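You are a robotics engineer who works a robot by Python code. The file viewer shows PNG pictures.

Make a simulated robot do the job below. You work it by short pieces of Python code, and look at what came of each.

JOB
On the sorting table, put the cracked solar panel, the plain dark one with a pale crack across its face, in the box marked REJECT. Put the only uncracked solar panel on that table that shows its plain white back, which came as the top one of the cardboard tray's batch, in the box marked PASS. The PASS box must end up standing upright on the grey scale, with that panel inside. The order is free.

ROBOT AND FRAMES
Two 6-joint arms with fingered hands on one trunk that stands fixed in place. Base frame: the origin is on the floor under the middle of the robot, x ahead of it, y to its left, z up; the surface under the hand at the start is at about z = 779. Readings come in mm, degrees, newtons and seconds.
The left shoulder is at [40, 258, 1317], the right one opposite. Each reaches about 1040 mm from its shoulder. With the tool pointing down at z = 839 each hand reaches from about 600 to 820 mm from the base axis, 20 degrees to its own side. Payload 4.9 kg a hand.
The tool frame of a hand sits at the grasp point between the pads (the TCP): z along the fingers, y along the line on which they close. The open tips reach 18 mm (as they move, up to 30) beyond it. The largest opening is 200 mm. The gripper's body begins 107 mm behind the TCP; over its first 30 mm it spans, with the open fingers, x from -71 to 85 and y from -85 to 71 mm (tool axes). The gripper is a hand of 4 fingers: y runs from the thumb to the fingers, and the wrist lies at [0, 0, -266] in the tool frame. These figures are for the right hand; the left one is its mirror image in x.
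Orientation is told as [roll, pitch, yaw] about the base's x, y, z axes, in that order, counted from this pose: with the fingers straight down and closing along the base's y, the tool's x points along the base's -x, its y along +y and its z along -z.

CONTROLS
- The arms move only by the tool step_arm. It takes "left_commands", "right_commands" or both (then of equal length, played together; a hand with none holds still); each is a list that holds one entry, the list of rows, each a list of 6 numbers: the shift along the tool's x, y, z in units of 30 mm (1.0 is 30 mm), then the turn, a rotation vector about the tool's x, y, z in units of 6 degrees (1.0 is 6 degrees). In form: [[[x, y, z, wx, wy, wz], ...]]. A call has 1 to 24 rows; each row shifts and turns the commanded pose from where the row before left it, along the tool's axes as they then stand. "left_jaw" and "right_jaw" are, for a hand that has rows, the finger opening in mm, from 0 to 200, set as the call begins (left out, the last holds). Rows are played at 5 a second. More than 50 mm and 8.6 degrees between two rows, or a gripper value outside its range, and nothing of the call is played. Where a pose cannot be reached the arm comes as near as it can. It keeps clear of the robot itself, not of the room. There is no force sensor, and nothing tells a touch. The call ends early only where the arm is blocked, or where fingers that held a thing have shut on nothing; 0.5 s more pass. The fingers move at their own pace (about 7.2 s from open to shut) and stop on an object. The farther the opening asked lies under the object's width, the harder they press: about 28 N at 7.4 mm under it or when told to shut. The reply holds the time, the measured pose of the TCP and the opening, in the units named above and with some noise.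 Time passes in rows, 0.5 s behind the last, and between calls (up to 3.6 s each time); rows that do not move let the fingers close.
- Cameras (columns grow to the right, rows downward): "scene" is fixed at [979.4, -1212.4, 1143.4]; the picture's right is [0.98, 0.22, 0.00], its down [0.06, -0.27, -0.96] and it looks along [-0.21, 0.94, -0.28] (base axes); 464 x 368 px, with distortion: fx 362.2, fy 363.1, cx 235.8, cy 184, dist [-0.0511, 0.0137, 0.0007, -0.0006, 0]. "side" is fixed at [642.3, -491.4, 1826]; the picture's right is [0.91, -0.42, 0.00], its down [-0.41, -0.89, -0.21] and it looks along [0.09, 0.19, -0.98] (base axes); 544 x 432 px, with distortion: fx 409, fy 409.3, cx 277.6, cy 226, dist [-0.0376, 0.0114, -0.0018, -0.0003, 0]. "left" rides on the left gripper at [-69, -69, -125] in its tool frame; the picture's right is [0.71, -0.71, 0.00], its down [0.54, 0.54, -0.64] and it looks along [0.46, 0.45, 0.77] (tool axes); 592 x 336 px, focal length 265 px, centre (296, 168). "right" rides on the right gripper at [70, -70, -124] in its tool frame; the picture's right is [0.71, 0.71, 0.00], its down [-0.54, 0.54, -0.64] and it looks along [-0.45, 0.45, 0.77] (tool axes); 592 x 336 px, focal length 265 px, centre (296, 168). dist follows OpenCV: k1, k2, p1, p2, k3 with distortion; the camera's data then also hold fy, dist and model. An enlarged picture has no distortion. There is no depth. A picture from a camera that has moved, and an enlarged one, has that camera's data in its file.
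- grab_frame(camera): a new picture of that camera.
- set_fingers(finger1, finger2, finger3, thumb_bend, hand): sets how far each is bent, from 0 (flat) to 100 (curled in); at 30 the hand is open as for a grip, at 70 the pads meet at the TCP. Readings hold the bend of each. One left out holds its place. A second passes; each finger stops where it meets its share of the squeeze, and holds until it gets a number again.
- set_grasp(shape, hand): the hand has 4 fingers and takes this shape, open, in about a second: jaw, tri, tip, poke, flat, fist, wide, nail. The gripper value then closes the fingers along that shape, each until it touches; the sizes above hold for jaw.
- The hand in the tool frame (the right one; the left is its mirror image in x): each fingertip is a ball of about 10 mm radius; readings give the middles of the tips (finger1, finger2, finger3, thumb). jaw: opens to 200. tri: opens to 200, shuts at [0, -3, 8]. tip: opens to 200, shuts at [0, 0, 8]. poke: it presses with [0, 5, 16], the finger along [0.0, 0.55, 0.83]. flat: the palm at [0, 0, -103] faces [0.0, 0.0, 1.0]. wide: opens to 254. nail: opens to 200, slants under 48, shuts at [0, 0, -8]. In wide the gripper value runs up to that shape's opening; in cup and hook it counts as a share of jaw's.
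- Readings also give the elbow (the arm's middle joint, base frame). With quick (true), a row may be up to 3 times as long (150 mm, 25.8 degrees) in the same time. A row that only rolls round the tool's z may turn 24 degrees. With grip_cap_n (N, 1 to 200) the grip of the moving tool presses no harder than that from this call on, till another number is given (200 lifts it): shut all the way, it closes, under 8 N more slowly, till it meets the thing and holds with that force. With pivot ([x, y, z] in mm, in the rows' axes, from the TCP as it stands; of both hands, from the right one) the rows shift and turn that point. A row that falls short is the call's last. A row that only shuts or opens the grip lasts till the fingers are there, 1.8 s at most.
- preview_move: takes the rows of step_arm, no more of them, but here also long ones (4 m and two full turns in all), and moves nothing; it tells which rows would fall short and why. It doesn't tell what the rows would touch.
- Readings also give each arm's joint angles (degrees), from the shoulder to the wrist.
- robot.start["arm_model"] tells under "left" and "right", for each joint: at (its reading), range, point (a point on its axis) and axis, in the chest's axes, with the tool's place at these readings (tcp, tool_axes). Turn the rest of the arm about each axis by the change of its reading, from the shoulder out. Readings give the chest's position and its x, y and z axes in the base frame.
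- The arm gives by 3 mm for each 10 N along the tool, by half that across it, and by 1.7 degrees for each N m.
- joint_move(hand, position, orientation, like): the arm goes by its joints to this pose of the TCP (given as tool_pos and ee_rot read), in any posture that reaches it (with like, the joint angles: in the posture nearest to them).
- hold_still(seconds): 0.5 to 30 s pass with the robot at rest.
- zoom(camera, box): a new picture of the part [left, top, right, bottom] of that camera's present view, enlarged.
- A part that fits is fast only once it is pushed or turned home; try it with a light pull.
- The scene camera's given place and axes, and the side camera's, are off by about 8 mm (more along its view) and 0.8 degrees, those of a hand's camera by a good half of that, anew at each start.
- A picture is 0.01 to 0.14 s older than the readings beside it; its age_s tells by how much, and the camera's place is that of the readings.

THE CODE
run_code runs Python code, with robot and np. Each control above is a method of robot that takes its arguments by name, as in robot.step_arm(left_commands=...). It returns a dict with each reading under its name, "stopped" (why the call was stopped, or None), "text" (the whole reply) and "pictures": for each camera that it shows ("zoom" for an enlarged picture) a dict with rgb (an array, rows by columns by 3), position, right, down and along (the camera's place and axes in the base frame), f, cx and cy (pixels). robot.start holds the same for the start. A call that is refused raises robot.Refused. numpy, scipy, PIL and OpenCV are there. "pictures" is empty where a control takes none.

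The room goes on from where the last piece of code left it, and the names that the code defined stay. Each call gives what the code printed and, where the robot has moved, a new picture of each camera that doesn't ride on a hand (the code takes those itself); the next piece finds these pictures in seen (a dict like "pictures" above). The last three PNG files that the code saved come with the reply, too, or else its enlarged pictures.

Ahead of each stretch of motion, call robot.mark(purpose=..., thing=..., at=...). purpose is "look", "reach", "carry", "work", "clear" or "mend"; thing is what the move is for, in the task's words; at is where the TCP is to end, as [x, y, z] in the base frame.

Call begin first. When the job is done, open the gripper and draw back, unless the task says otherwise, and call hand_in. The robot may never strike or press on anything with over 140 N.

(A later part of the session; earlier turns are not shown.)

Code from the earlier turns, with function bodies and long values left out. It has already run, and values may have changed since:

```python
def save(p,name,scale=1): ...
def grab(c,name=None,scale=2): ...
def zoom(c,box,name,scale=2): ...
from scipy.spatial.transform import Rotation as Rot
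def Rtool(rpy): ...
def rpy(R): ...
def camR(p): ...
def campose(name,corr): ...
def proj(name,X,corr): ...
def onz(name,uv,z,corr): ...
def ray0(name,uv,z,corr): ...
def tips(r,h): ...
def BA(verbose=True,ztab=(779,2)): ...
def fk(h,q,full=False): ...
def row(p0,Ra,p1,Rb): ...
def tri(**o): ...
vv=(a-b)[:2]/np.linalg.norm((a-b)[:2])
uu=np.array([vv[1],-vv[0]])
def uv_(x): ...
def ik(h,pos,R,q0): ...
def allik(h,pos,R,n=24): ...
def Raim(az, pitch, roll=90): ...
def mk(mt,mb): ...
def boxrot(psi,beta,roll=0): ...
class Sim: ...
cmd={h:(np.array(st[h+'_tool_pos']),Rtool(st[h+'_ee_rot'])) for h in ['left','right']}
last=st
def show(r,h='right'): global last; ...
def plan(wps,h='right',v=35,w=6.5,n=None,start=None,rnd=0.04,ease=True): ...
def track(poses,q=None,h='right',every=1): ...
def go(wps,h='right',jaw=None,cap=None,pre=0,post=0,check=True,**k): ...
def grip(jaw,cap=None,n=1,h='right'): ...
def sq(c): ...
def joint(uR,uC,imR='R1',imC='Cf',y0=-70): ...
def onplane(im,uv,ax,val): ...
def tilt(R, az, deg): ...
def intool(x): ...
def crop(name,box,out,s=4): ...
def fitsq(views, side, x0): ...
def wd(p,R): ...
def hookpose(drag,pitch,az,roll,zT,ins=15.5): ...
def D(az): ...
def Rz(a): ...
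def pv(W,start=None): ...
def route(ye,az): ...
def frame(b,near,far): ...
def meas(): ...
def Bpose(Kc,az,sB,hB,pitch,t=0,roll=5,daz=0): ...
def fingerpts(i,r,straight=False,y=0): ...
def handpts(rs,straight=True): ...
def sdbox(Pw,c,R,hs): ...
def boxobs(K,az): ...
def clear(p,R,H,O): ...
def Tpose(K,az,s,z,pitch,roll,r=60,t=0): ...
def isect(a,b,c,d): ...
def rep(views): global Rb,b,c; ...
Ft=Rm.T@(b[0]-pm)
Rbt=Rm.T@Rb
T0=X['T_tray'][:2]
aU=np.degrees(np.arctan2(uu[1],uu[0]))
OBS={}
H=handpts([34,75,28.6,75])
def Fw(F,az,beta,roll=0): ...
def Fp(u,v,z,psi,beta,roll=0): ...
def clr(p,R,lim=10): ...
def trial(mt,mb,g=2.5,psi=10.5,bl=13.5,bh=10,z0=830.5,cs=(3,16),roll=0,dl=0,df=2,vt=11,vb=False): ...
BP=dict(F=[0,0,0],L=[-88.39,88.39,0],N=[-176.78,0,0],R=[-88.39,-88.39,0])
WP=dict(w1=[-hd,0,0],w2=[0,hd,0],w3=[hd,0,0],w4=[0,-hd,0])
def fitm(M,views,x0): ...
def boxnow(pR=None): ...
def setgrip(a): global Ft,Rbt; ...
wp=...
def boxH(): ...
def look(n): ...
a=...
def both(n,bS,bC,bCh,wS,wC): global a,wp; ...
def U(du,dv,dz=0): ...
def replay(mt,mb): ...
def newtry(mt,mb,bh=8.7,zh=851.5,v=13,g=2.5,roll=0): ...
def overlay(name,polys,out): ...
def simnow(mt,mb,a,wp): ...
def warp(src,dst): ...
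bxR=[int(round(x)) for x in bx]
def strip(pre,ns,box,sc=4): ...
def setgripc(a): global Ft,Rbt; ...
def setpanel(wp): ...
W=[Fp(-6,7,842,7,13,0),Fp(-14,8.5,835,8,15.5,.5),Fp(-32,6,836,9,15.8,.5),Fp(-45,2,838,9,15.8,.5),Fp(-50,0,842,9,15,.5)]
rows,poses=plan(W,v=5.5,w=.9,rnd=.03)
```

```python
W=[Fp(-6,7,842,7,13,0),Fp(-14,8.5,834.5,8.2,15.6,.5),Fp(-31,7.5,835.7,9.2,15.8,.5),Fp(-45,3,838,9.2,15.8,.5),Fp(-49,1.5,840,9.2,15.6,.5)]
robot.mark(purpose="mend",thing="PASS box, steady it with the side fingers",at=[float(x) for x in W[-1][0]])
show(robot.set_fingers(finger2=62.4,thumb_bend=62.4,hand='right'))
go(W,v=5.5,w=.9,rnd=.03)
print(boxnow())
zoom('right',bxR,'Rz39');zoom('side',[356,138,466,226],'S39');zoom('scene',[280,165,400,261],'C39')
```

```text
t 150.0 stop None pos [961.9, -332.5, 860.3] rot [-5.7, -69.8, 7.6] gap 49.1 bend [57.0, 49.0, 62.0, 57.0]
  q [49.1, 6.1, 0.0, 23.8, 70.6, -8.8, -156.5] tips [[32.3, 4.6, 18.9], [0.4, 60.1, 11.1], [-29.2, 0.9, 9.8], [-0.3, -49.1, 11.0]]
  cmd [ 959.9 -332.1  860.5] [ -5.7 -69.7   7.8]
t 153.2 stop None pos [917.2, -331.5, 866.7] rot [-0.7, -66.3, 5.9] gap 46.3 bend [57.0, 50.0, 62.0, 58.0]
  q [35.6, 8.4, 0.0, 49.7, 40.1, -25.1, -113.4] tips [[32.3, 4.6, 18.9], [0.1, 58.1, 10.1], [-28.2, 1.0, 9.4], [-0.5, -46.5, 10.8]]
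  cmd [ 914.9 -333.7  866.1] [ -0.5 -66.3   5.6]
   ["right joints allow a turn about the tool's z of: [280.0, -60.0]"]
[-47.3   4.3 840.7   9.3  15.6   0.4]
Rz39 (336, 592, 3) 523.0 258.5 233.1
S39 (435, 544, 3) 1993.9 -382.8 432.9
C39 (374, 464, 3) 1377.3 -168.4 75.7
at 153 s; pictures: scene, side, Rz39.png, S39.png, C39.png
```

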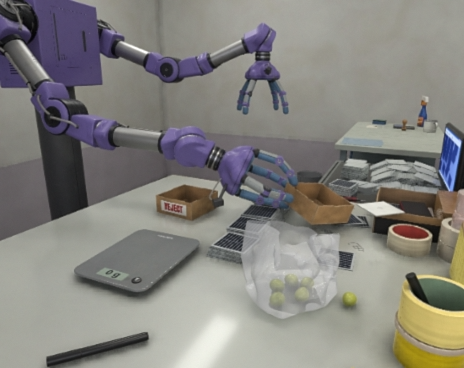

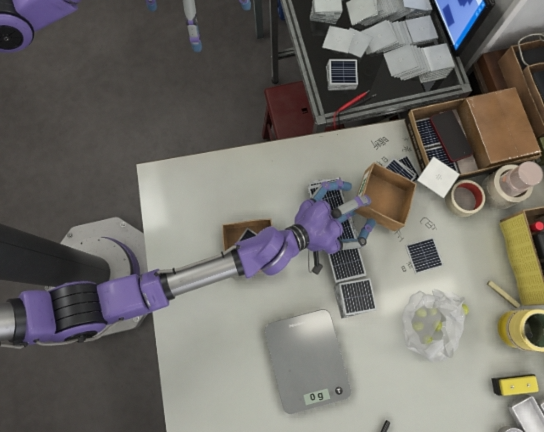

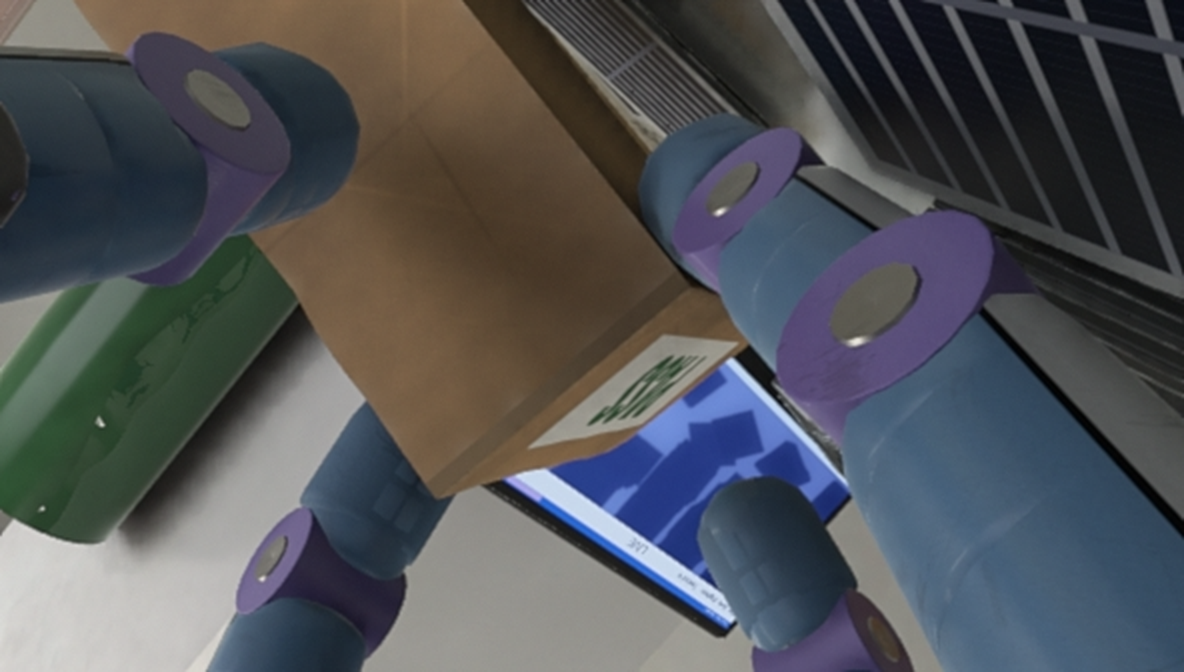

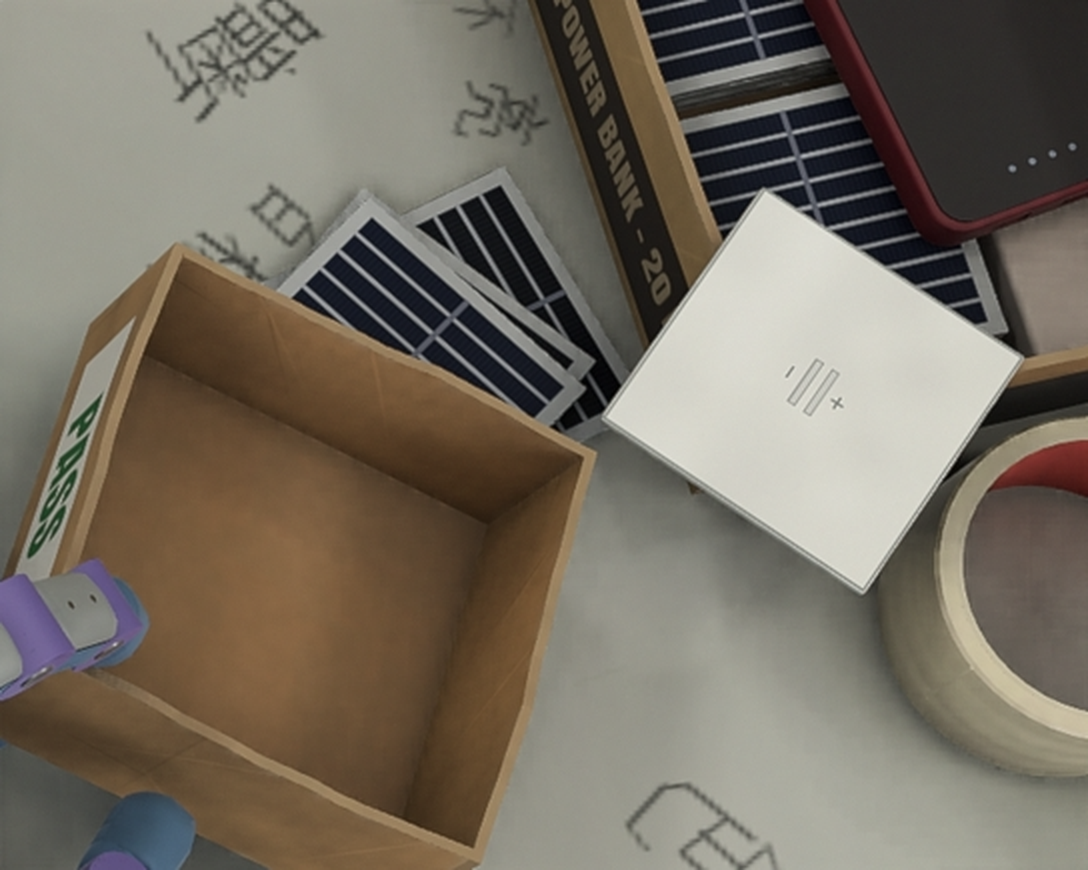

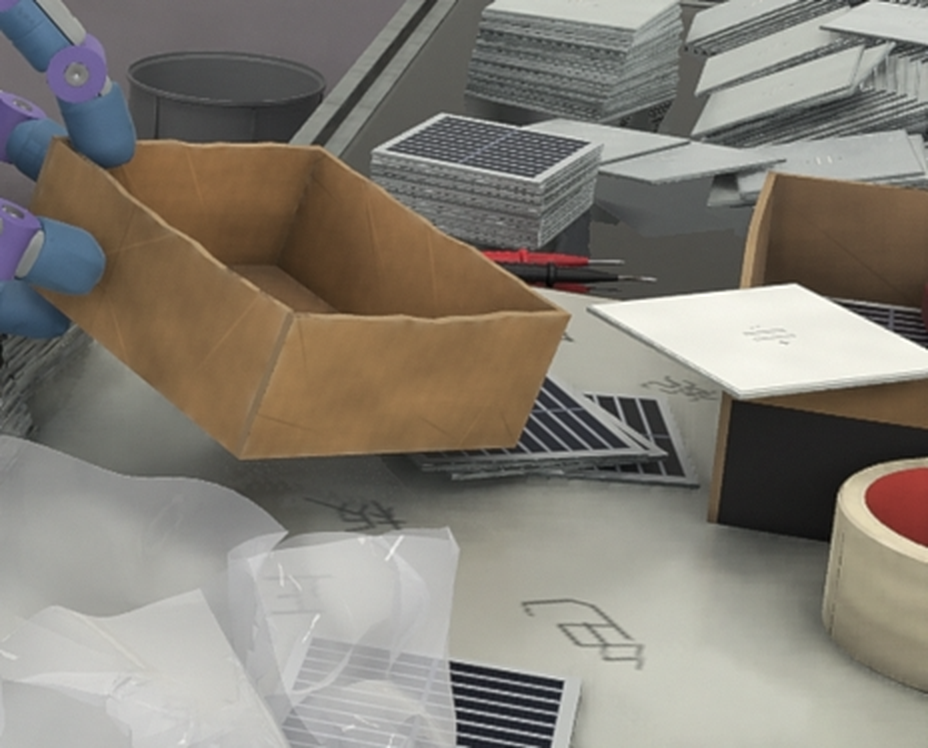

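```python
show(robot.set_fingers(finger2=62.4,thumb_bend=62.4,hand='right'))
show(robot.hold_still(seconds=.5))
zoom('right',bxR,'Rz40');zoom('side',[336,158,416,222],'S40')
```

```text
t 154.1 stop None pos [917.1, -331.6, 866.5] rot [-0.7, -66.3, 6.0] gap 32.4 bend [57.0, 56.0, 62.0, 62.0]
  q [35.6, 8.4, 0.0, 49.7, 40.1, -25.1, -113.5] tips [[32.3, 4.6, 18.9], [-0.5, 43.4, 10.6], [-28.2, 1.0, 9.4], [0.2, -26.7, 5.6]]
  cmd [ 914.9 -333.7  866.1] [ -0.5 -66.3   5.6]
t 154.6 stop None pos [917.1, -331.6, 866.6] rot [-0.7, -66.3, 6.0] gap 33.0 bend [57.0, 58.0, 62.0, 62.0]
  q [35.6, 8.4, 0.0, 49.7, 40.1, -25.1, -113.5] tips [[32.3, 4.6, 18.9], [-0.7, 39.4, 10.0], [-28.2, 1.0, 9.4], [1.1, -27.8, 8.1]]
  cmd [ 914.9 -333.7  866.1] [ -0.5 -66.3   5.6]
Rz40 (336, 592, 3) 523.0 258.5 233.1
S40 (435, 544, 3) 2759.6 -394.3 460.8
at 155 s; pictures: scene, side, Rz40.png, S40.png
```

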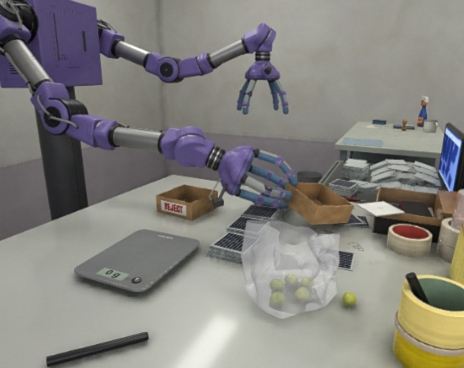

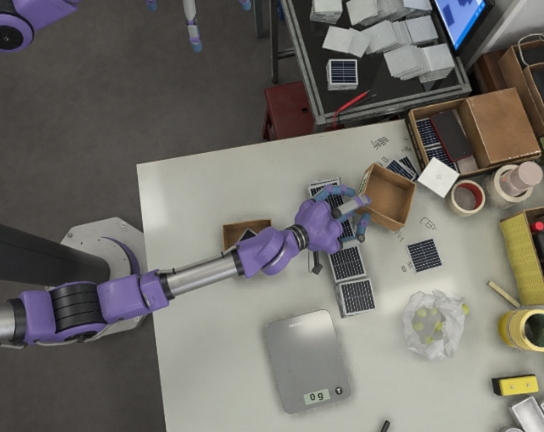

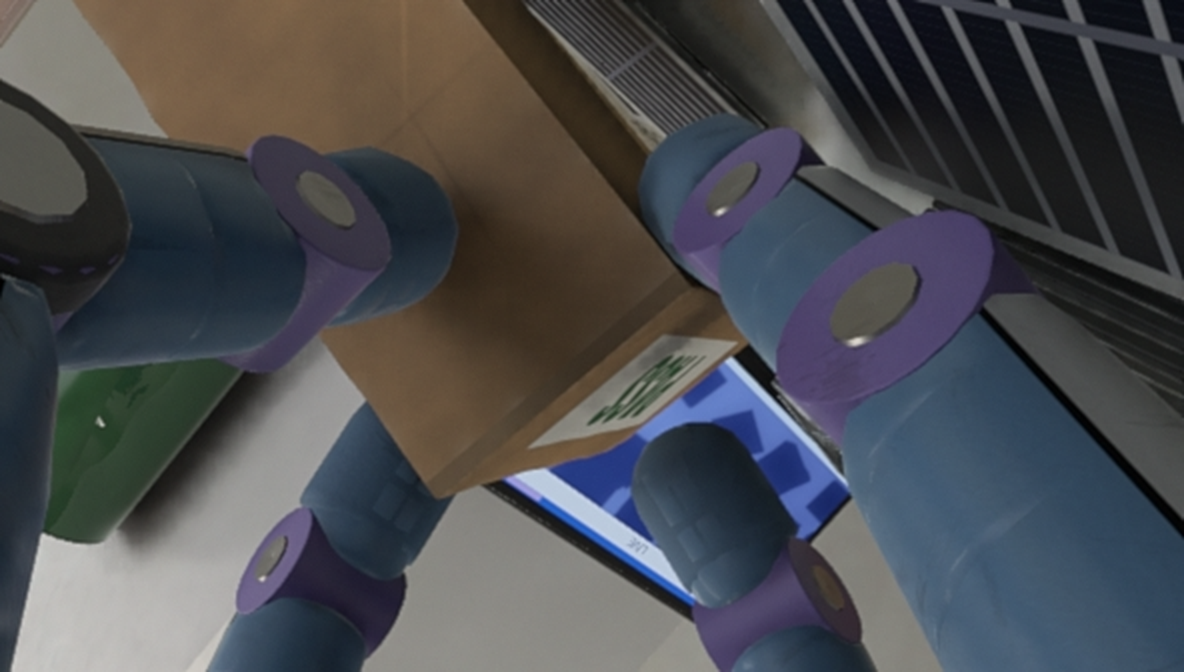

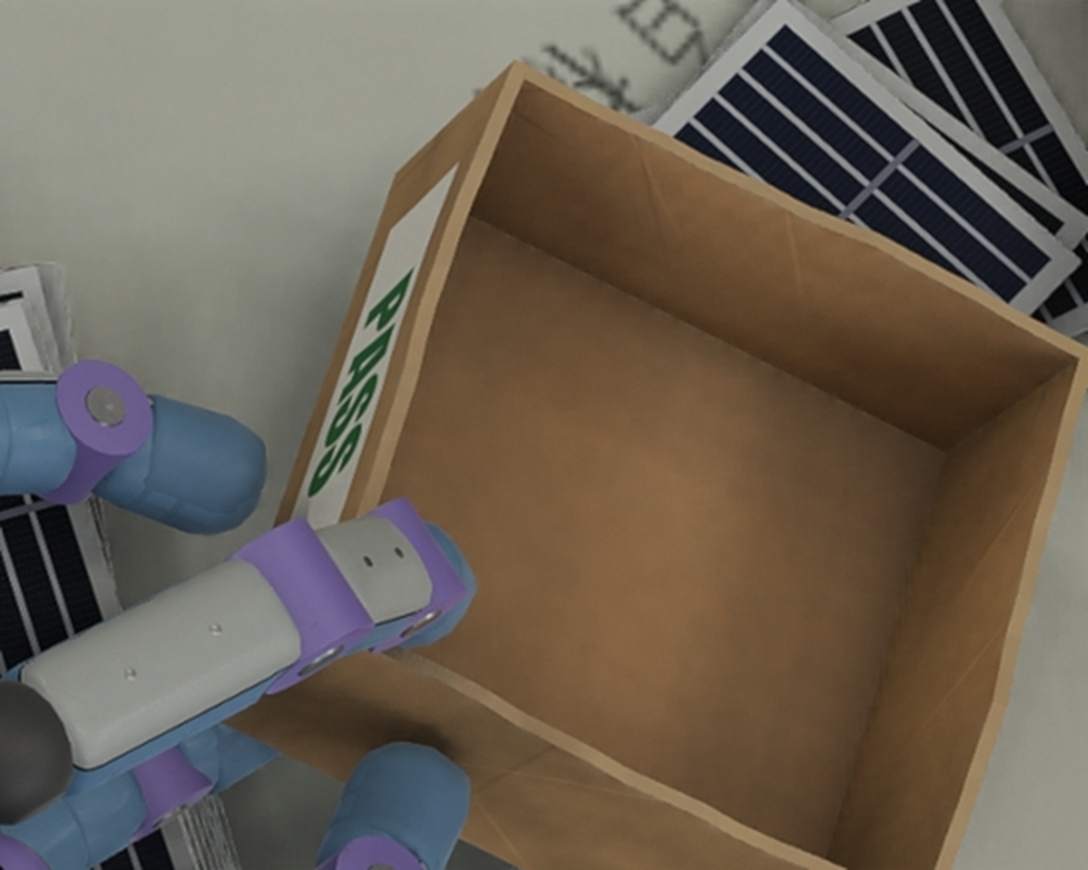

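```python
show(robot.set_fingers(finger2=62.8,hand='right'))
show(robot.set_fingers(finger2=64.6,thumb_bend=64.6,hand='right'))
zoom('right',bxR,'Rz41');zoom('side',[356,138,466,226],'S41');zoom('scene',[280,165,400,261],'C41')
```

```text
t 155.5 stop None pos [917.1, -331.6, 866.6] rot [-0.7, -66.3, 6.0] gap 33.9 bend [57.0, 62.0, 62.0, 62.0]
  q [35.6, 8.4, 0.0, 49.7, 40.1, -25.1, -113.5] tips [[32.3, 4.6, 18.9], [-0.4, 30.5, 8.7], [-28.2, 1.0, 9.4], [0.4, -30.1, 8.1]]
  cmd [ 914.9 -333.7  866.1] [ -0.5 -66.3   5.6]
t 156.4 stop None pos [917.1, -331.6, 866.6] rot [-0.7, -66.3, 6.0] gap 31.0 bend [57.0, 64.0, 62.0, 64.0]
  q [35.6, 8.4, 0.0, 49.7, 40.1, -25.1, -113.5] tips [[32.3, 4.6, 18.9], [0.2, 25.0, 8.0], [-28.2, 1.0, 9.4], [-0.7, -25.2, 7.2]]
  cmd [ 914.9 -333.7  866.1] [ -0.5 -66.3   5.6]
Rz41 (336, 592, 3) 523.0 258.5 233.1
S41 (435, 544, 3) 1993.9 -382.8 432.9
C41 (374, 464, 3) 1377.3 -168.4 75.7
at 156 s; pictures: scene, side, Rz41.png, S41.png, C41.png
```

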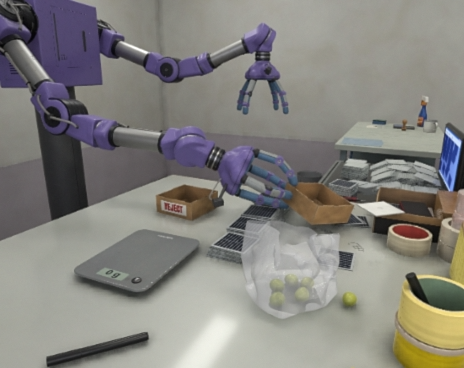

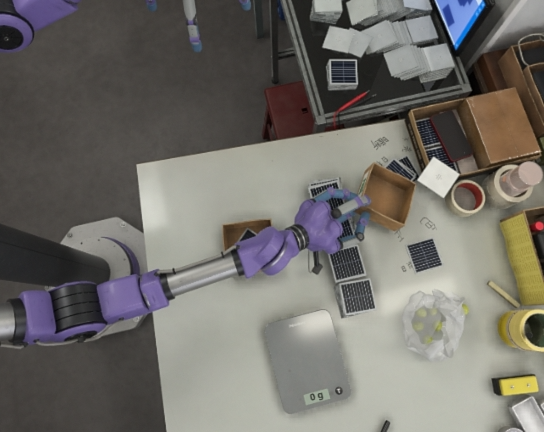

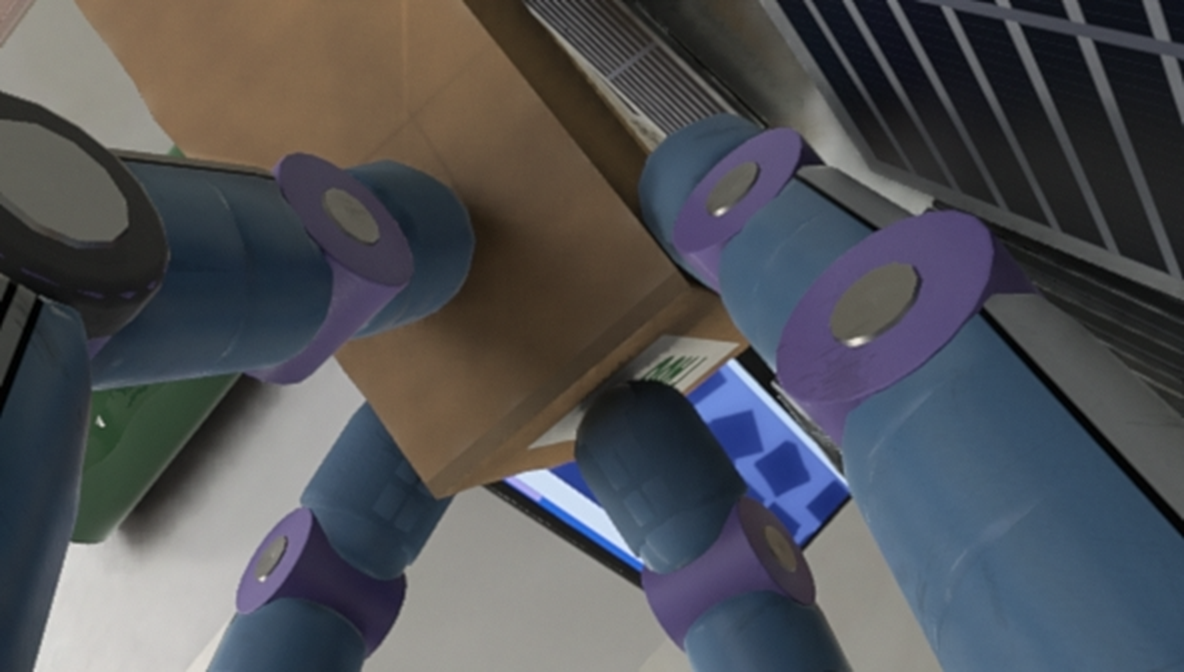

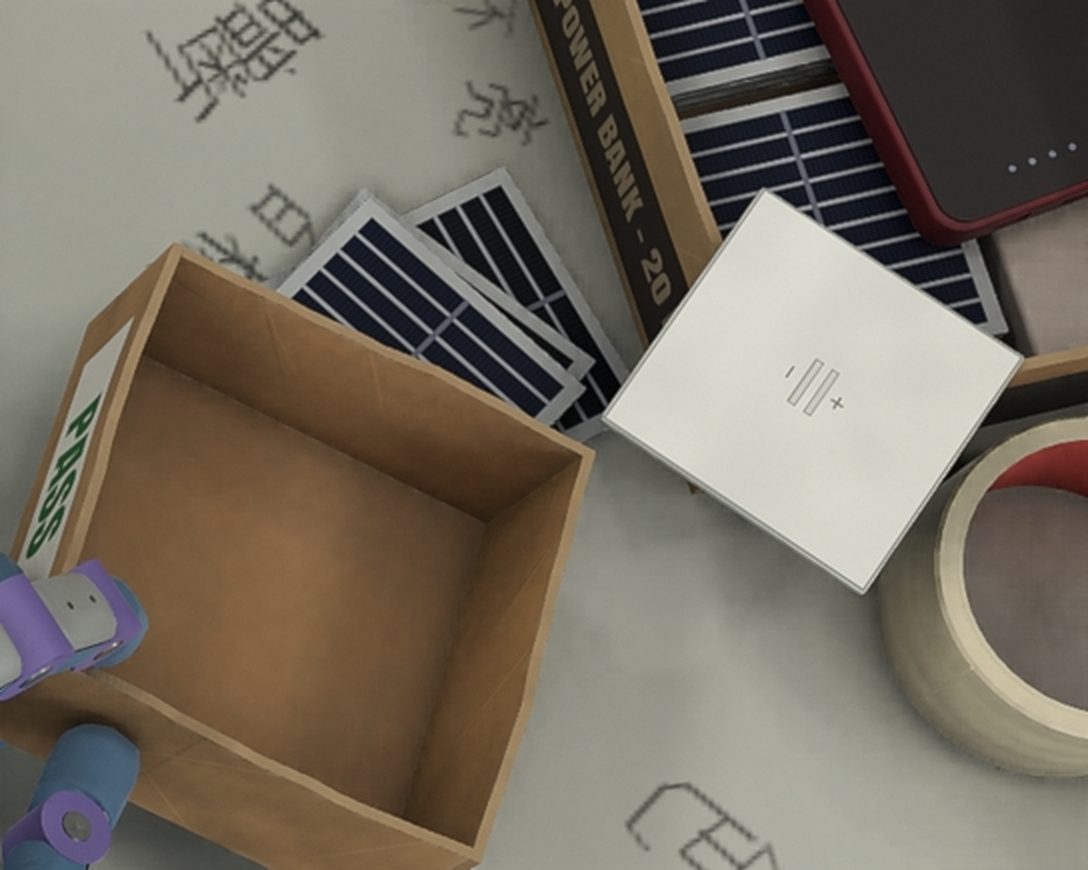

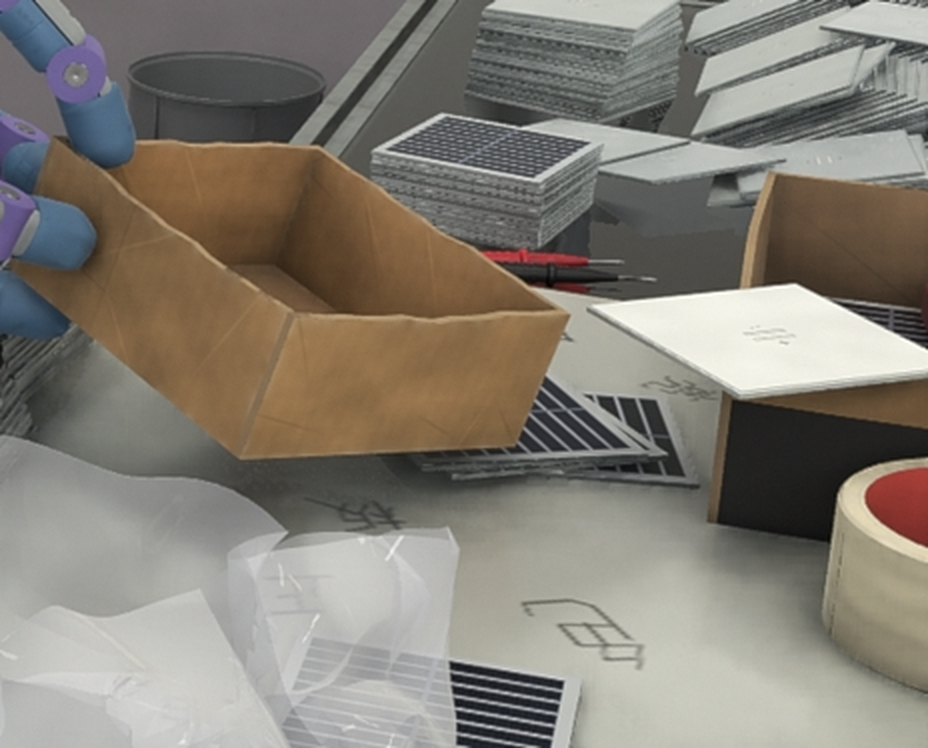

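```python
a,e=fitm(BP,{'S41':dict(F=(595,451),L=(176,243),Lb=(86,325)),'C41':dict(F=(570,312),L=(318,146),R=(293,313),N=(55,137),Fb=(515,446),Rb=(241,459))},boxnow());print(a,e,boxnow(),boxnow(cmd['right']))
wp,e=fitm(WP,{'S41':dict(w1=(601,418),w2=(765,188),w3=(1025,357),w4=(865,593)),'C41':dict(w1=(588,306),w2=(796,285),w4=(739,391))},wp);print(wp,e);setpanel(wp)
H.update(handpts([32.3,24,28,24]))
def about(p,R,piv,deg):
    c=p+R@piv;ax=R[:,1];R2=Rot.from_rotvec(ax*np.radians(deg)).as_matrix()@R;return c-R2@piv,R2
piv=np.array([0,0,15.])
A1=Fp(-55,-24,838,3,16.3,0);A2=Fp(-58,-29,825.3,2.5,20,0);A3=about(*A2,piv,10)
rows,poses=plan([A1,A2,A3],v=7,w=1.2,rnd=.01);print(len(rows))
for p,R in poses: print(p,boxnow((p,R)),clr(p,R,7))
track(poses,every=4)
```

```text
[-48.8   2.8 841.7   9.6  15.4   0.6] 3.0 [-47.4   4.5 840.6   9.4  15.6   0.4] [-49.    1.5 840.    9.2  15.6   0.5]
[ 11.1   5.8 842.5  -5.2  -0.5  -0.4] 1.1
19
[ 914.2 -334.1  866.1] [-49.4  -0.4 839.8   8.7  15.7   0.5] {'s1/f1': 5.1}
[ 912.9 -334.8  866.1] [-50.1  -4.  839.6   7.9  15.8   0.4] {'s1/f1': 5.3}
[ 911.2 -335.7  866.2] [-51.2  -8.7 839.2   6.7  15.9   0.3] {'s1/f1': 5.9}
[ 909.4 -336.7  866.2] [-52.3 -13.5 838.8   5.5  16.    0.2] {'s1/f1': 6.2}
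[ 907.6 -337.6  866.2] [-53.5 -18.3 838.4   4.4  16.1   0.1] {'s1/f1': 6.8}
[ 905.9 -338.5  866.3] [-54.8 -23.1 838.    3.2  16.3   0. ] {}
[ 905.1 -339.5  865.9] [-55.7 -25.3 834.8   2.9  17.2   0. ] {'s2/f1': 6.9}
[ 904.6 -340.5  865.5] [-56.6 -26.8 830.9   2.7  18.4   0. ] {'q/box': 4.5, 's2/f1': 6.1, 'tab/box': 5.1}
[ 904.2 -341.4  865. ] [-57.6 -28.3 827.    2.6  19.5   0. ] {'q/box': 3.5, 's2/f1': 5.3, 'tab/box': 1.5}
[ 904.  -341.8  865. ] [-58.4 -29.1 823.5   2.5  20.6  -0.1] {'q/box': 4.9, 's2/f1': 5.1, 'tab/box': -1.6}
[ 904.2 -341.8  865.3] [-59.  -29.2 820.3   2.4  21.8  -0.3] {'q/box': 6.0, 's2/f1': 5.2, 'tab/box': -4.5}
[ 904.4 -341.8  865.5] [-59.8 -29.3 817.1   2.3  22.9  -0.4] {'s2/f1': 5.3, 'tab/box': -7.3}
[ 904.5 -341.8  865.8] [-60.6 -29.5 814.    2.3  24.1  -0.6] {'s2/f1': 5.5, 'tab/box': -10.0}
[ 904.7 -341.9  866. ] [-61.5 -29.7 810.9   2.2  25.2  -0.8] {'s2/f1': 5.7, 'tab/box': -12.7}
[ 904.9 -341.9  866.3] [-62.5 -29.8 807.7   2.1  26.3  -1. ] {'s2/f1': 6.0, 'tab/box': -15.4}
[ 905.  -341.9  866.5] [-63.5 -30.  804.7   2.   27.5  -1.1] {'s2/f1': 6.2, 'tab/box': -18.1}
[ 905.2 -341.9  866.8] [-64.6 -30.2 801.6   1.9  28.6  -1.3] {'s2/f1': 6.6, 'tab/box': -20.6}
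[ 905.3 -341.9  866.9] [-65.5 -30.4 799.3   1.9  29.4  -1.5] {'s2/f1': 6.8, 'tab/box': -22.6}
[ 905.4 -341.9  867. ] [-65.9 -30.5 798.1   1.8  29.9  -1.5] {'tab/box': -23.6}
0 [ 914.2 -334.1  866.1] [ -0.5 -66.2   5.2] [  35.2    8.4    0.    50.4   38.6  -25.4 -111.5] 0.0
4 [ 907.6 -337.6  866.2] [ -1.1 -65.7   1.5] [ 33.3   7.3   0.   53.9  23.6 -25.7 -96.1] 0.0
8 [ 904.2 -341.4  865. ] [ -0.3 -62.4  -1. ] [ 33.7   7.1   0.   55.2  19.1 -31.2 -88.2] 0.0
12 [ 904.5 -341.8  865.8] [ -0.1 -57.8  -1.3] [ 35.8   7.1   0.   54.7  19.9 -38.3 -85.2] 0.0
16 [ 905.2 -341.9  866.8] [ -0.1 -53.2  -1.3] [ 38.3   7.1   0.   53.2  20.9 -44.9 -82.9] 0.0
18 [ 905.4 -341.9  867. ] [ -0.1 -51.9  -1.3] [ 39.1   7.    0.   52.6  21.2 -46.8 -82.3] 0.0
at 156 s; pictures: none, as the robot has not moved
```

```python
A3=about(*A2,piv,7)
robot.mark(purpose="mend",thing="PASS box, seat it anew in the grip",at=[float(x) for x in A3[0]])
show(robot.set_fingers(finger2=65.8,thumb_bend=65.8,hand='right'))
go([A1,A2,A3],v=7,w=1.2,rnd=.01)
print(boxnow())
zoom('right',bxR,'Rz42');zoom('side',[346,148,456,236],'S42');zoom('scene',[260,165,380,261],'C42')
```

```text
t 157.3 stop None pos [917.1, -331.6, 866.6] rot [-0.7, -66.3, 6.0] gap 28.9 bend [57.0, 65.0, 62.0, 64.0]
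  q [35.6, 8.4, 0.0, 49.7, 40.1, -25.1, -113.5] tips [[32.3, 4.6, 18.9], [0.5, 21.6, 7.0], [-28.1, -0.1, 10.5], [-0.6, -21.7, 7.2]]
  cmd [ 914.9 -333.7  866.1] [ -0.5 -66.3   5.6]
t 161.1 stop None pos [905.5, -340.0, 866.8] rot [-0.6, -55.1, -1.2] gap 29.1 bend [57.0, 65.0, 62.0, 65.0]
  q [37.4, 6.9, 0.0, 53.7, 19.7, -42.0, -83.6] tips [[32.3, 4.6, 18.9], [0.0, 21.7, 7.6], [-27.6, 1.6, 10.5], [0.0, -22.4, 8.5]]
  cmd [ 904.9 -341.9  866.4] [ -0.1 -54.9  -1.3]
   ["right joints allow a turn about the tool's z of: [250.0, -90.0]"]
[-62.5 -29.2 807.3   1.6  26.7  -1.3]
Rz42 (336, 592, 3) 523.0 258.5 233.1
S42 (435, 544, 3) 1998.6 -334.7 384.0
C42 (374, 464, 3) 1384.0 -92.7 75.3
at 161 s; pictures: scene, side, Rz42.png, S42.png, C42.png
```

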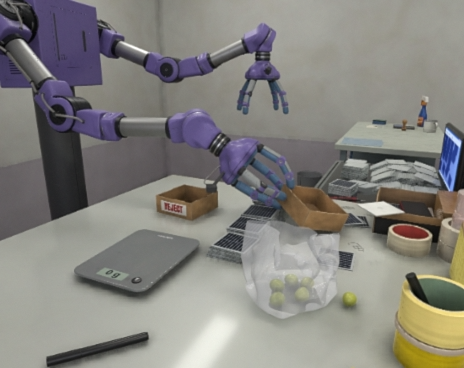

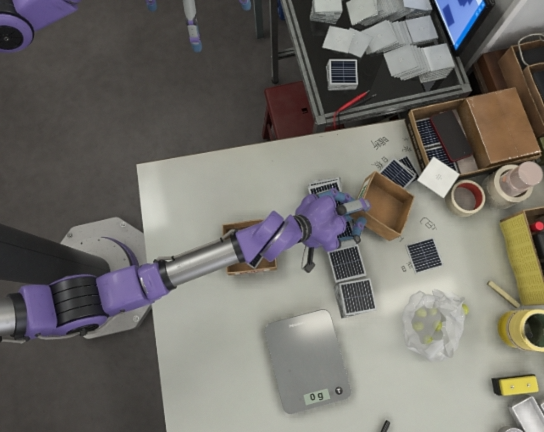

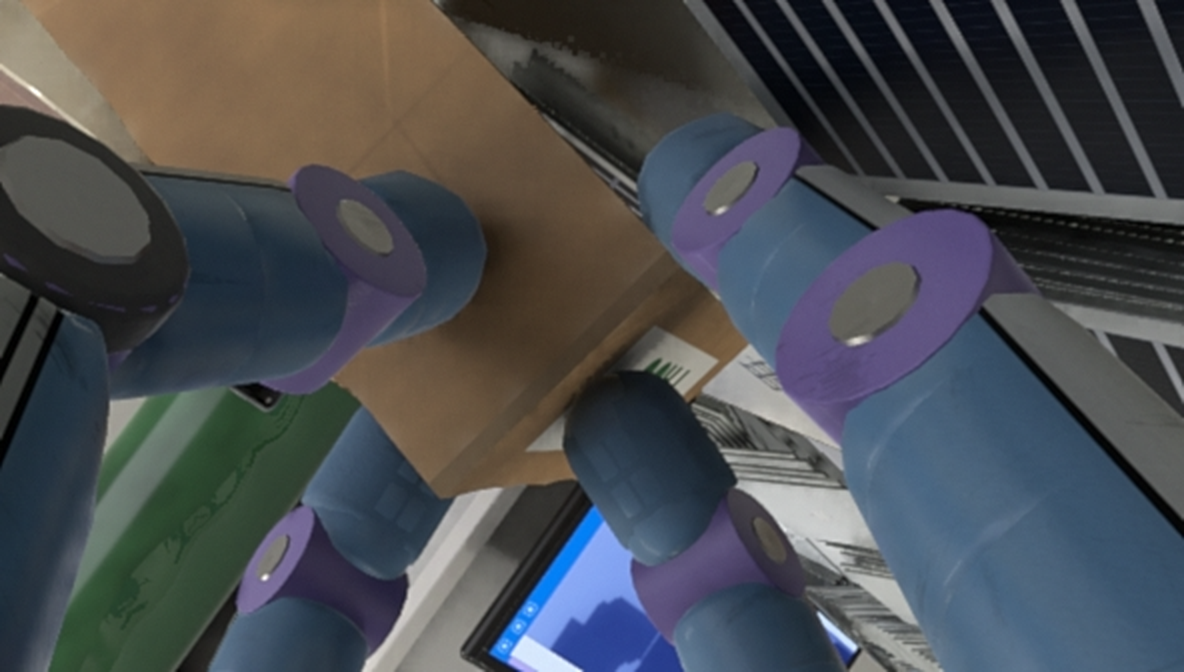

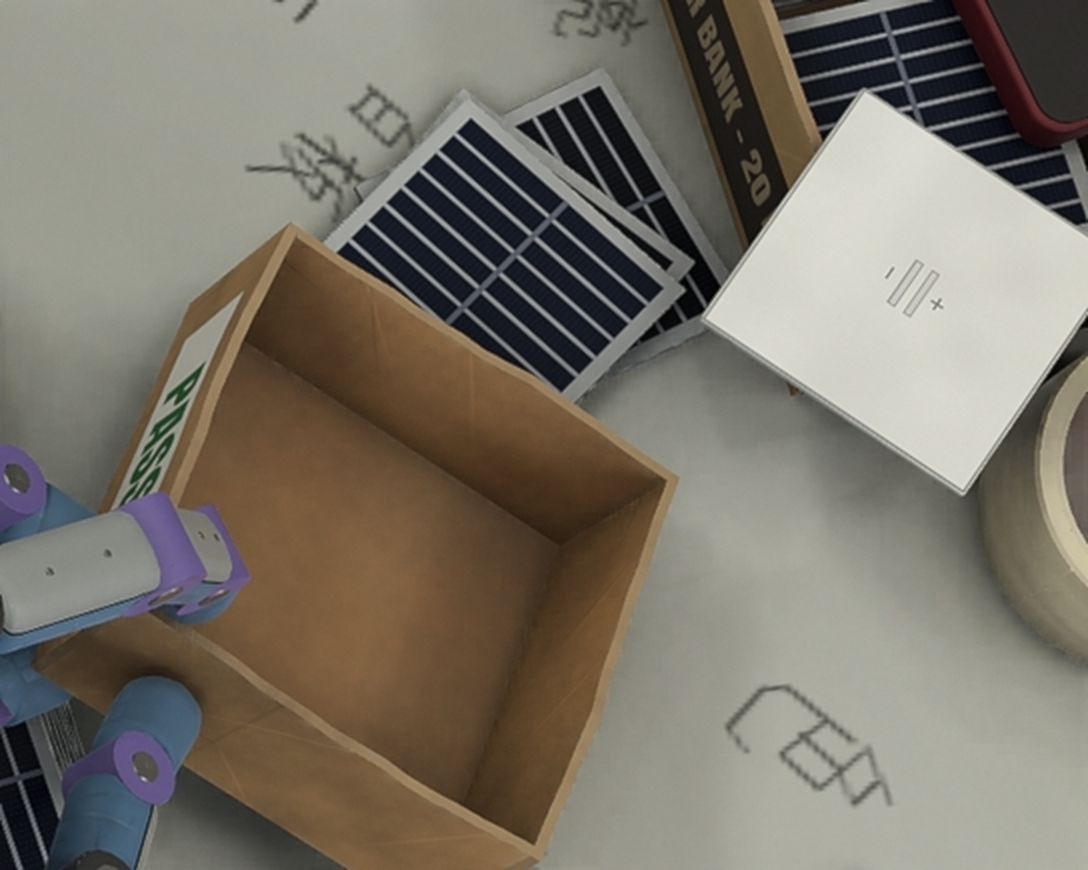

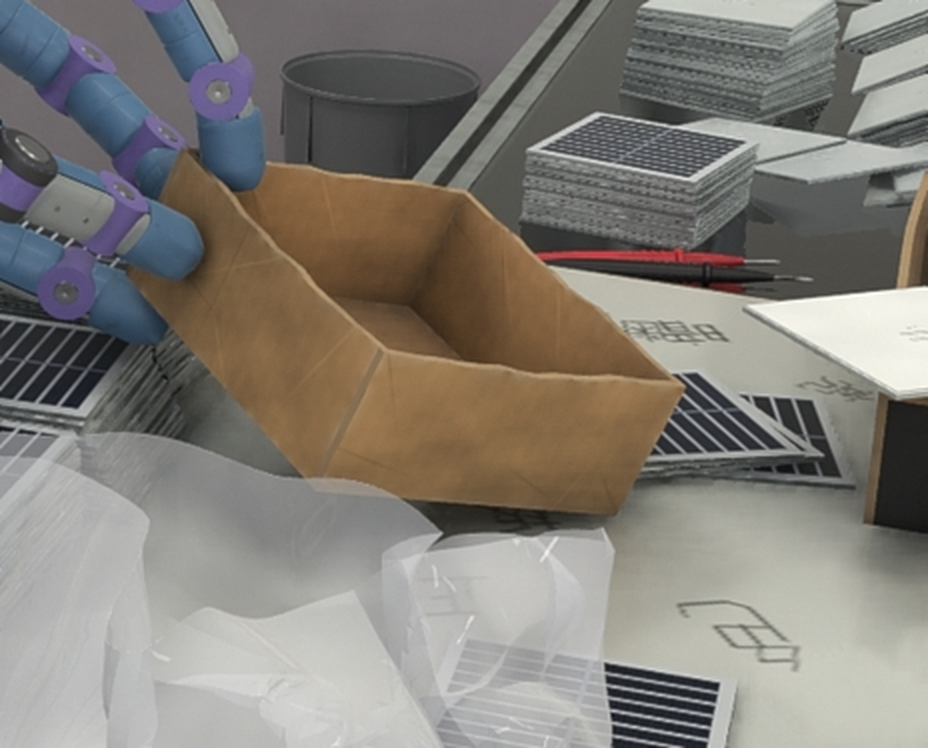

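```python
a,e=fitm(BP,{'S42':dict(F=(680,477),L=(290,222),Lb=(188,303),R=(544,857),Nb=(32,663)),'C42':dict(F=(686,382),L=(467,190),R=(383,346),N=(185,147),Fb=(615,516))},boxnow());print(a,e,boxnow())
def seat(a):
    Rb_=Rot.from_euler('ZYX',[a[3]+aU,a[4],a[5]],degrees=True).as_matrix();F_=np.array([*(T0+a[0]*uu+a[1]*vv),a[2]]);N_=F_+Rb_@[-176.8,0,0]
    T=[(x-N_)@Rb_ for x in tips(last,'right')];print(T,'side gaps',[(abs(T[i][1])-T[i][0])/2**.5-10 for i in (1,3)])
seat(a)
```

```text
[-56.2 -24.9 825.4   3.5  20.6  -1.5] 3.5 [-62.5 -29.2 807.3   1.6  26.7  -1.3]
[array([  8.9,   1.5, -58.7]), array([  4.1,  18.8, -24.9]), array([15.7,  0.3,  1.5]), array([  9.5, -24.9, -24.3])] side gaps [np.float64(0.39046587058027526), np.float64(0.9186918632157646)]
at 161 s; pictures: none, as the robot has not moved
```

```python
setgripc(a)
W=[Fp(-55,-18,839,4.5,15,0),Fp(-48,4,841,8,12,1)]
rows,poses=plan(W,v=6,w=1.2,rnd=.05)
for p,R in poses[1::2]: print(p,boxnow((p,R)),clr(p,R,7))
show(robot.set_fingers(finger2=66.5,thumb_bend=66.5,hand='right'))
robot.mark(purpose="reach",thing="white-backed solar panel, with the corner of the PASS box",at=[float(x) for x in W[-1][0]])
if min(v for p,R in poses for k,v in {**clr(p,R,7),'x':9}.items() if k[0] in 'sx')>2:
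    go(W,v=6,w=1.2,rnd=.05)
    zoom('right',bxR,'Rz43');zoom('side',[356,138,466,226],'S43');zoom('scene',[280,165,400,261],'C43')
```

```text
Ft [-66.7 -14.4 166. ]
[ 904.7 -340.8  865.6] [-55.8 -23.3 828.4   3.8  19.3  -1.1] {'q/box': 1.9, 's2/f1': 5.3, 'tab/box': 2.9}
[ 904.4 -339.1  864.2] [-55.3 -20.7 833.6   4.1  17.2  -0.6] {'q/box': 6.0, 's1/f1': 6.3, 's2/f1': 3.9}
[ 904.5 -337.1  862.6] [-54.7 -17.4 838.5   4.6  15.1  -0. ] {'s1/f1': 3.7, 's2/f1': 2.6}
[ 908.7 -332.7  859.2] [-51.5  -7.5 839.9   6.2  13.6   0.5] {'s1/f1': -1.0, 's2/f1': 0.7}
[ 912.8 -328.5  856. ] [-48.6   1.9 840.8   7.7  12.3   0.9] {'s1/f1': -4.9, 's2/f1': -1.2}
t 162.0 stop None pos [905.5, -340.2, 866.8] rot [-0.6, -55.1, -1.2] gap 27.1 bend [57.0, 65.0, 63.0, 67.0]
  q [37.4, 6.9, 0.0, 53.7, 19.7, -42.1, -83.6] tips [[32.3, 4.6, 18.9], [-0.1, 21.2, 9.2], [-27.5, 0.1, 9.8], [-0.5, -19.0, 8.5]]
  cmd [ 904.9 -341.9  866.4] [ -0.1 -54.9  -1.3]
at 162 s; pictures: scene, side
```

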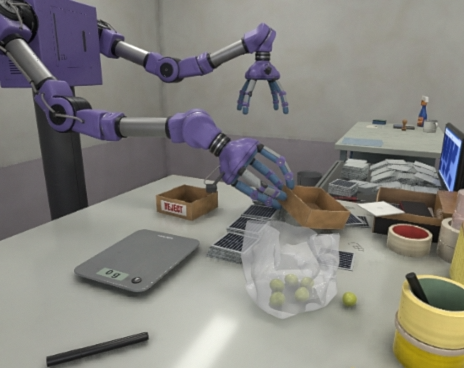

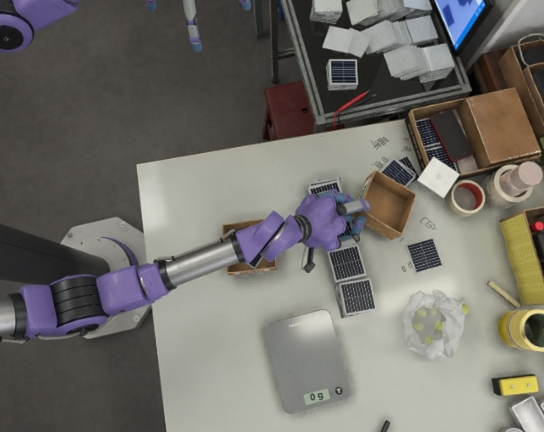

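```python
zoom('right',bxR,'Rz43');zoom('side',[346,148,456,236],'S43');zoom('scene',[260,165,380,261],'C43')
```

```text
Rz43 (336, 592, 3) 523.0 258.5 233.1
S43 (435, 544, 3) 1998.6 -334.7 384.0
C43 (374, 464, 3) 1384.0 -92.7 75.3
at 162 s; pictures: Rz43.png, S43.png, C43.png
```

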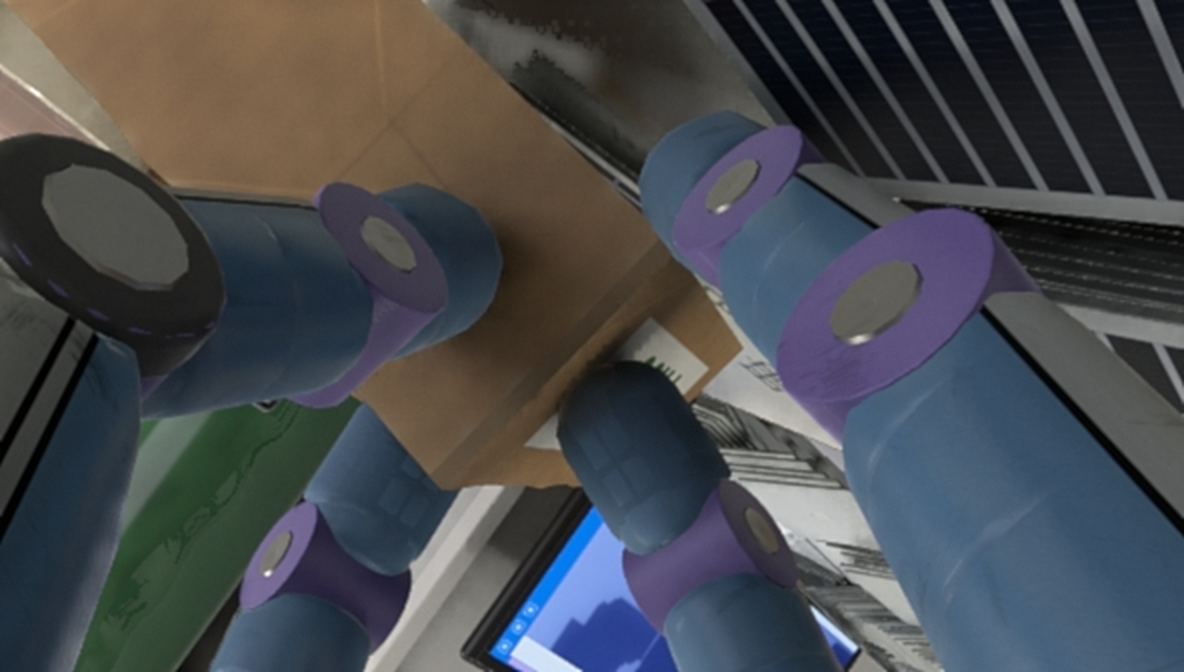

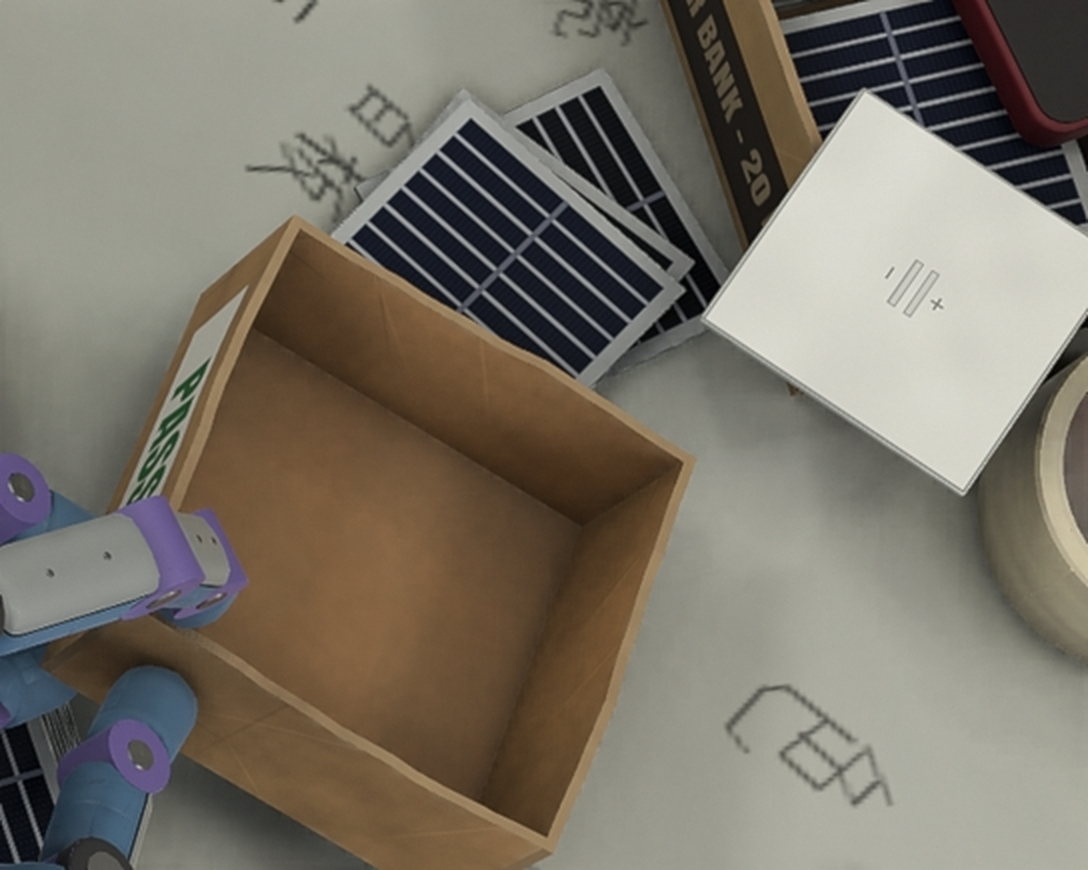

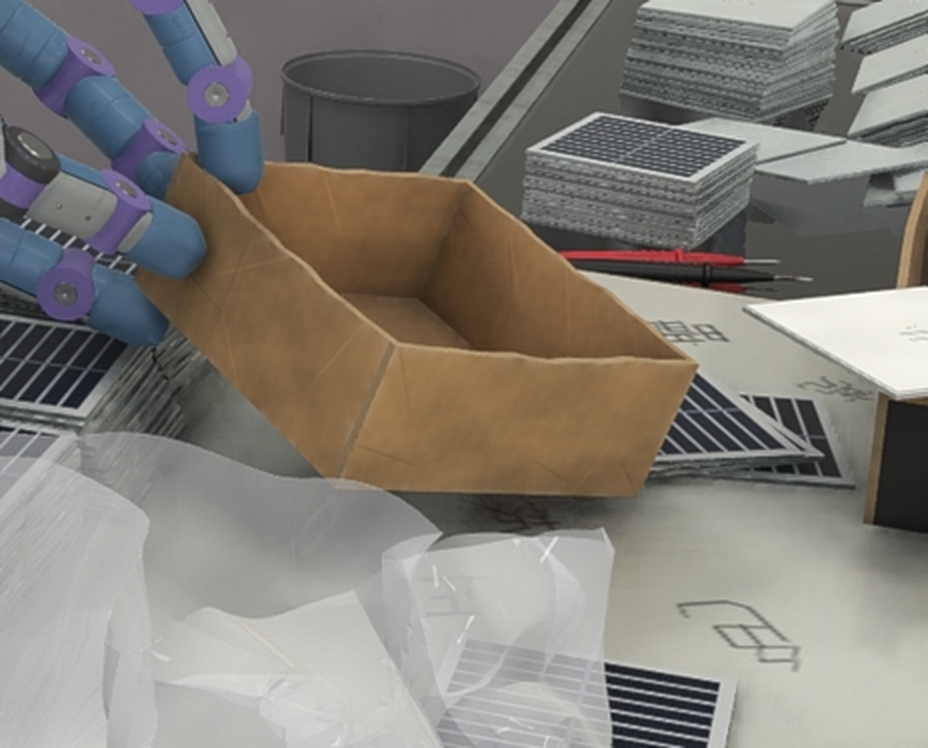

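```python
a,e=fitm(BP,{'S43':dict(F=(696,459),L=(294,215),Lb=(198,295),R=(554,850),Nb=(42,662)),'C43':dict(F=(700,362),L=(470,181),R=(395,340),N=(186,150),Fb=(637,496))},boxnow());print(a,e,boxnow());seat(a)
setgripc(a);H.update(handpts([33,21,27.5,19]))
for args in [(-3,7,832,8,12.5,0),(-3,7,832,10,12.5,0),(-3,7,850,8,7,0),(-3,7,850,10,7,0),(-3,7,851,10,7.5,0),(-15,8,851,10,7.5,0),(-25,9,851,11,7.5,0),(-25,9,852.5,11,8.5,0),(-25,9,832,11,14,0),(-48,4,840,9,15,0)]:
    p,R=Fp(*args);print(args,p,round(wd(p,R),1),clr(p,R,7),ik('right',p,R,np.array([48,6,0,28,41,-13,-124.]))[0].round())
```

```text
[-53.2 -22.6 832.3   4.4  17.8  -1. ] 3.6 [-55.7 -24.3 826.6   3.1  20.3  -1.7]
[array([  5.3,   1.5, -57.8]), array([  4. ,  18.7, -24.3]), array([14.5, -1.1,  2.1]), array([  7.1, -21.4, -23. ])] side gaps [np.float64(0.33480153154247816), np.float64(0.13651846612445873)]
Ft [-74.3 -12.7 164.9]
(-3, 7, 832, 8, 12.5, 0) [ 956.9 -333.5  849.6] 768.6 {'q/box': 2.9, 's1/f1': 4.0, 's2/f1': 4.8, 'tab/box': 4.8, 'tray/box': 3.0, 'panel/box': 2.4} [  52.    6.    0.   23.   35.  -20. -113.]
(-3, 7, 832, 10, 12.5, 0) [ 956.8 -339.8  849.6] 770.6 {'q/box': 3.1, 's2/f1': 5.1, 'tab/box': 4.8, 'tray/box': 3.0, 'panel/box': 2.4} [  54.    7.    0.   20.   45.  -20. -124.]
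(-3, 7, 850, 8, 7, 0) [ 956.1 -333.4  850.3] 767.4 {'s1/f1': 3.2, 's2/f1': 1.2, 's3/cam': 4.4} [  49.    6.    0.   25.   48.  -13. -130.]
(-3, 7, 850, 10, 7, 0) [ 956.  -339.8  850.3] 769.4 {'s2/f1': 1.2, 's3/cam': 4.4} [  51.    7.    0.   22.   62.  -15. -144.]
(-3, 7, 851, 10, 7.5, 0) [ 956.  -339.8  852.8] 768.1 {'s2/f1': 4.2} [  50.    8.    0.   24.   57.  -16. -138.]
(-15, 8, 851, 10, 7.5, 0) [ 944.4 -336.4  852.8] 757.5 {'s1/f1': 6.4, 's2/f1': 1.6} [  45.    8.    0.   33.   46.  -19. -124.]
(-25, 9, 851, 11, 7.5, 0) [ 934.8 -336.5  852.8] 750.0 {'s1/f1': 5.7, 's2/f1': -0.1} [  42.    8.    0.   38.   46.  -22. -122.]
(-25, 9, 852.5, 11, 8.5, 0) [ 934.9 -336.5  857.5] 747.7 {'s1/f1': 6.7, 's2/f1': 4.6} [  42.    8.    0.   40.   42.  -24. -118.]
(-25, 9, 832, 11, 14, 0) [ 936.2 -336.5  854.3] 751.1 {'q/box': 1.7, 's1/f1': 6.6, 's2/f1': 3.9, 'tab/box': 5.1, 'panel/box': 4.5} [  45.    8.    0.   38.   37.  -30. -109.]
(-48, 4, 840, 9, 15, 0) [ 913.1 -330.6  865.5] 723.9 {'s1/f1': 0.3, 's2/f1': 6.6, 'panel/box': 6.5} [ 38.   8.   0.  51.  28. -38. -95.]
at 162 s; pictures: none, as the robot has not moved
```

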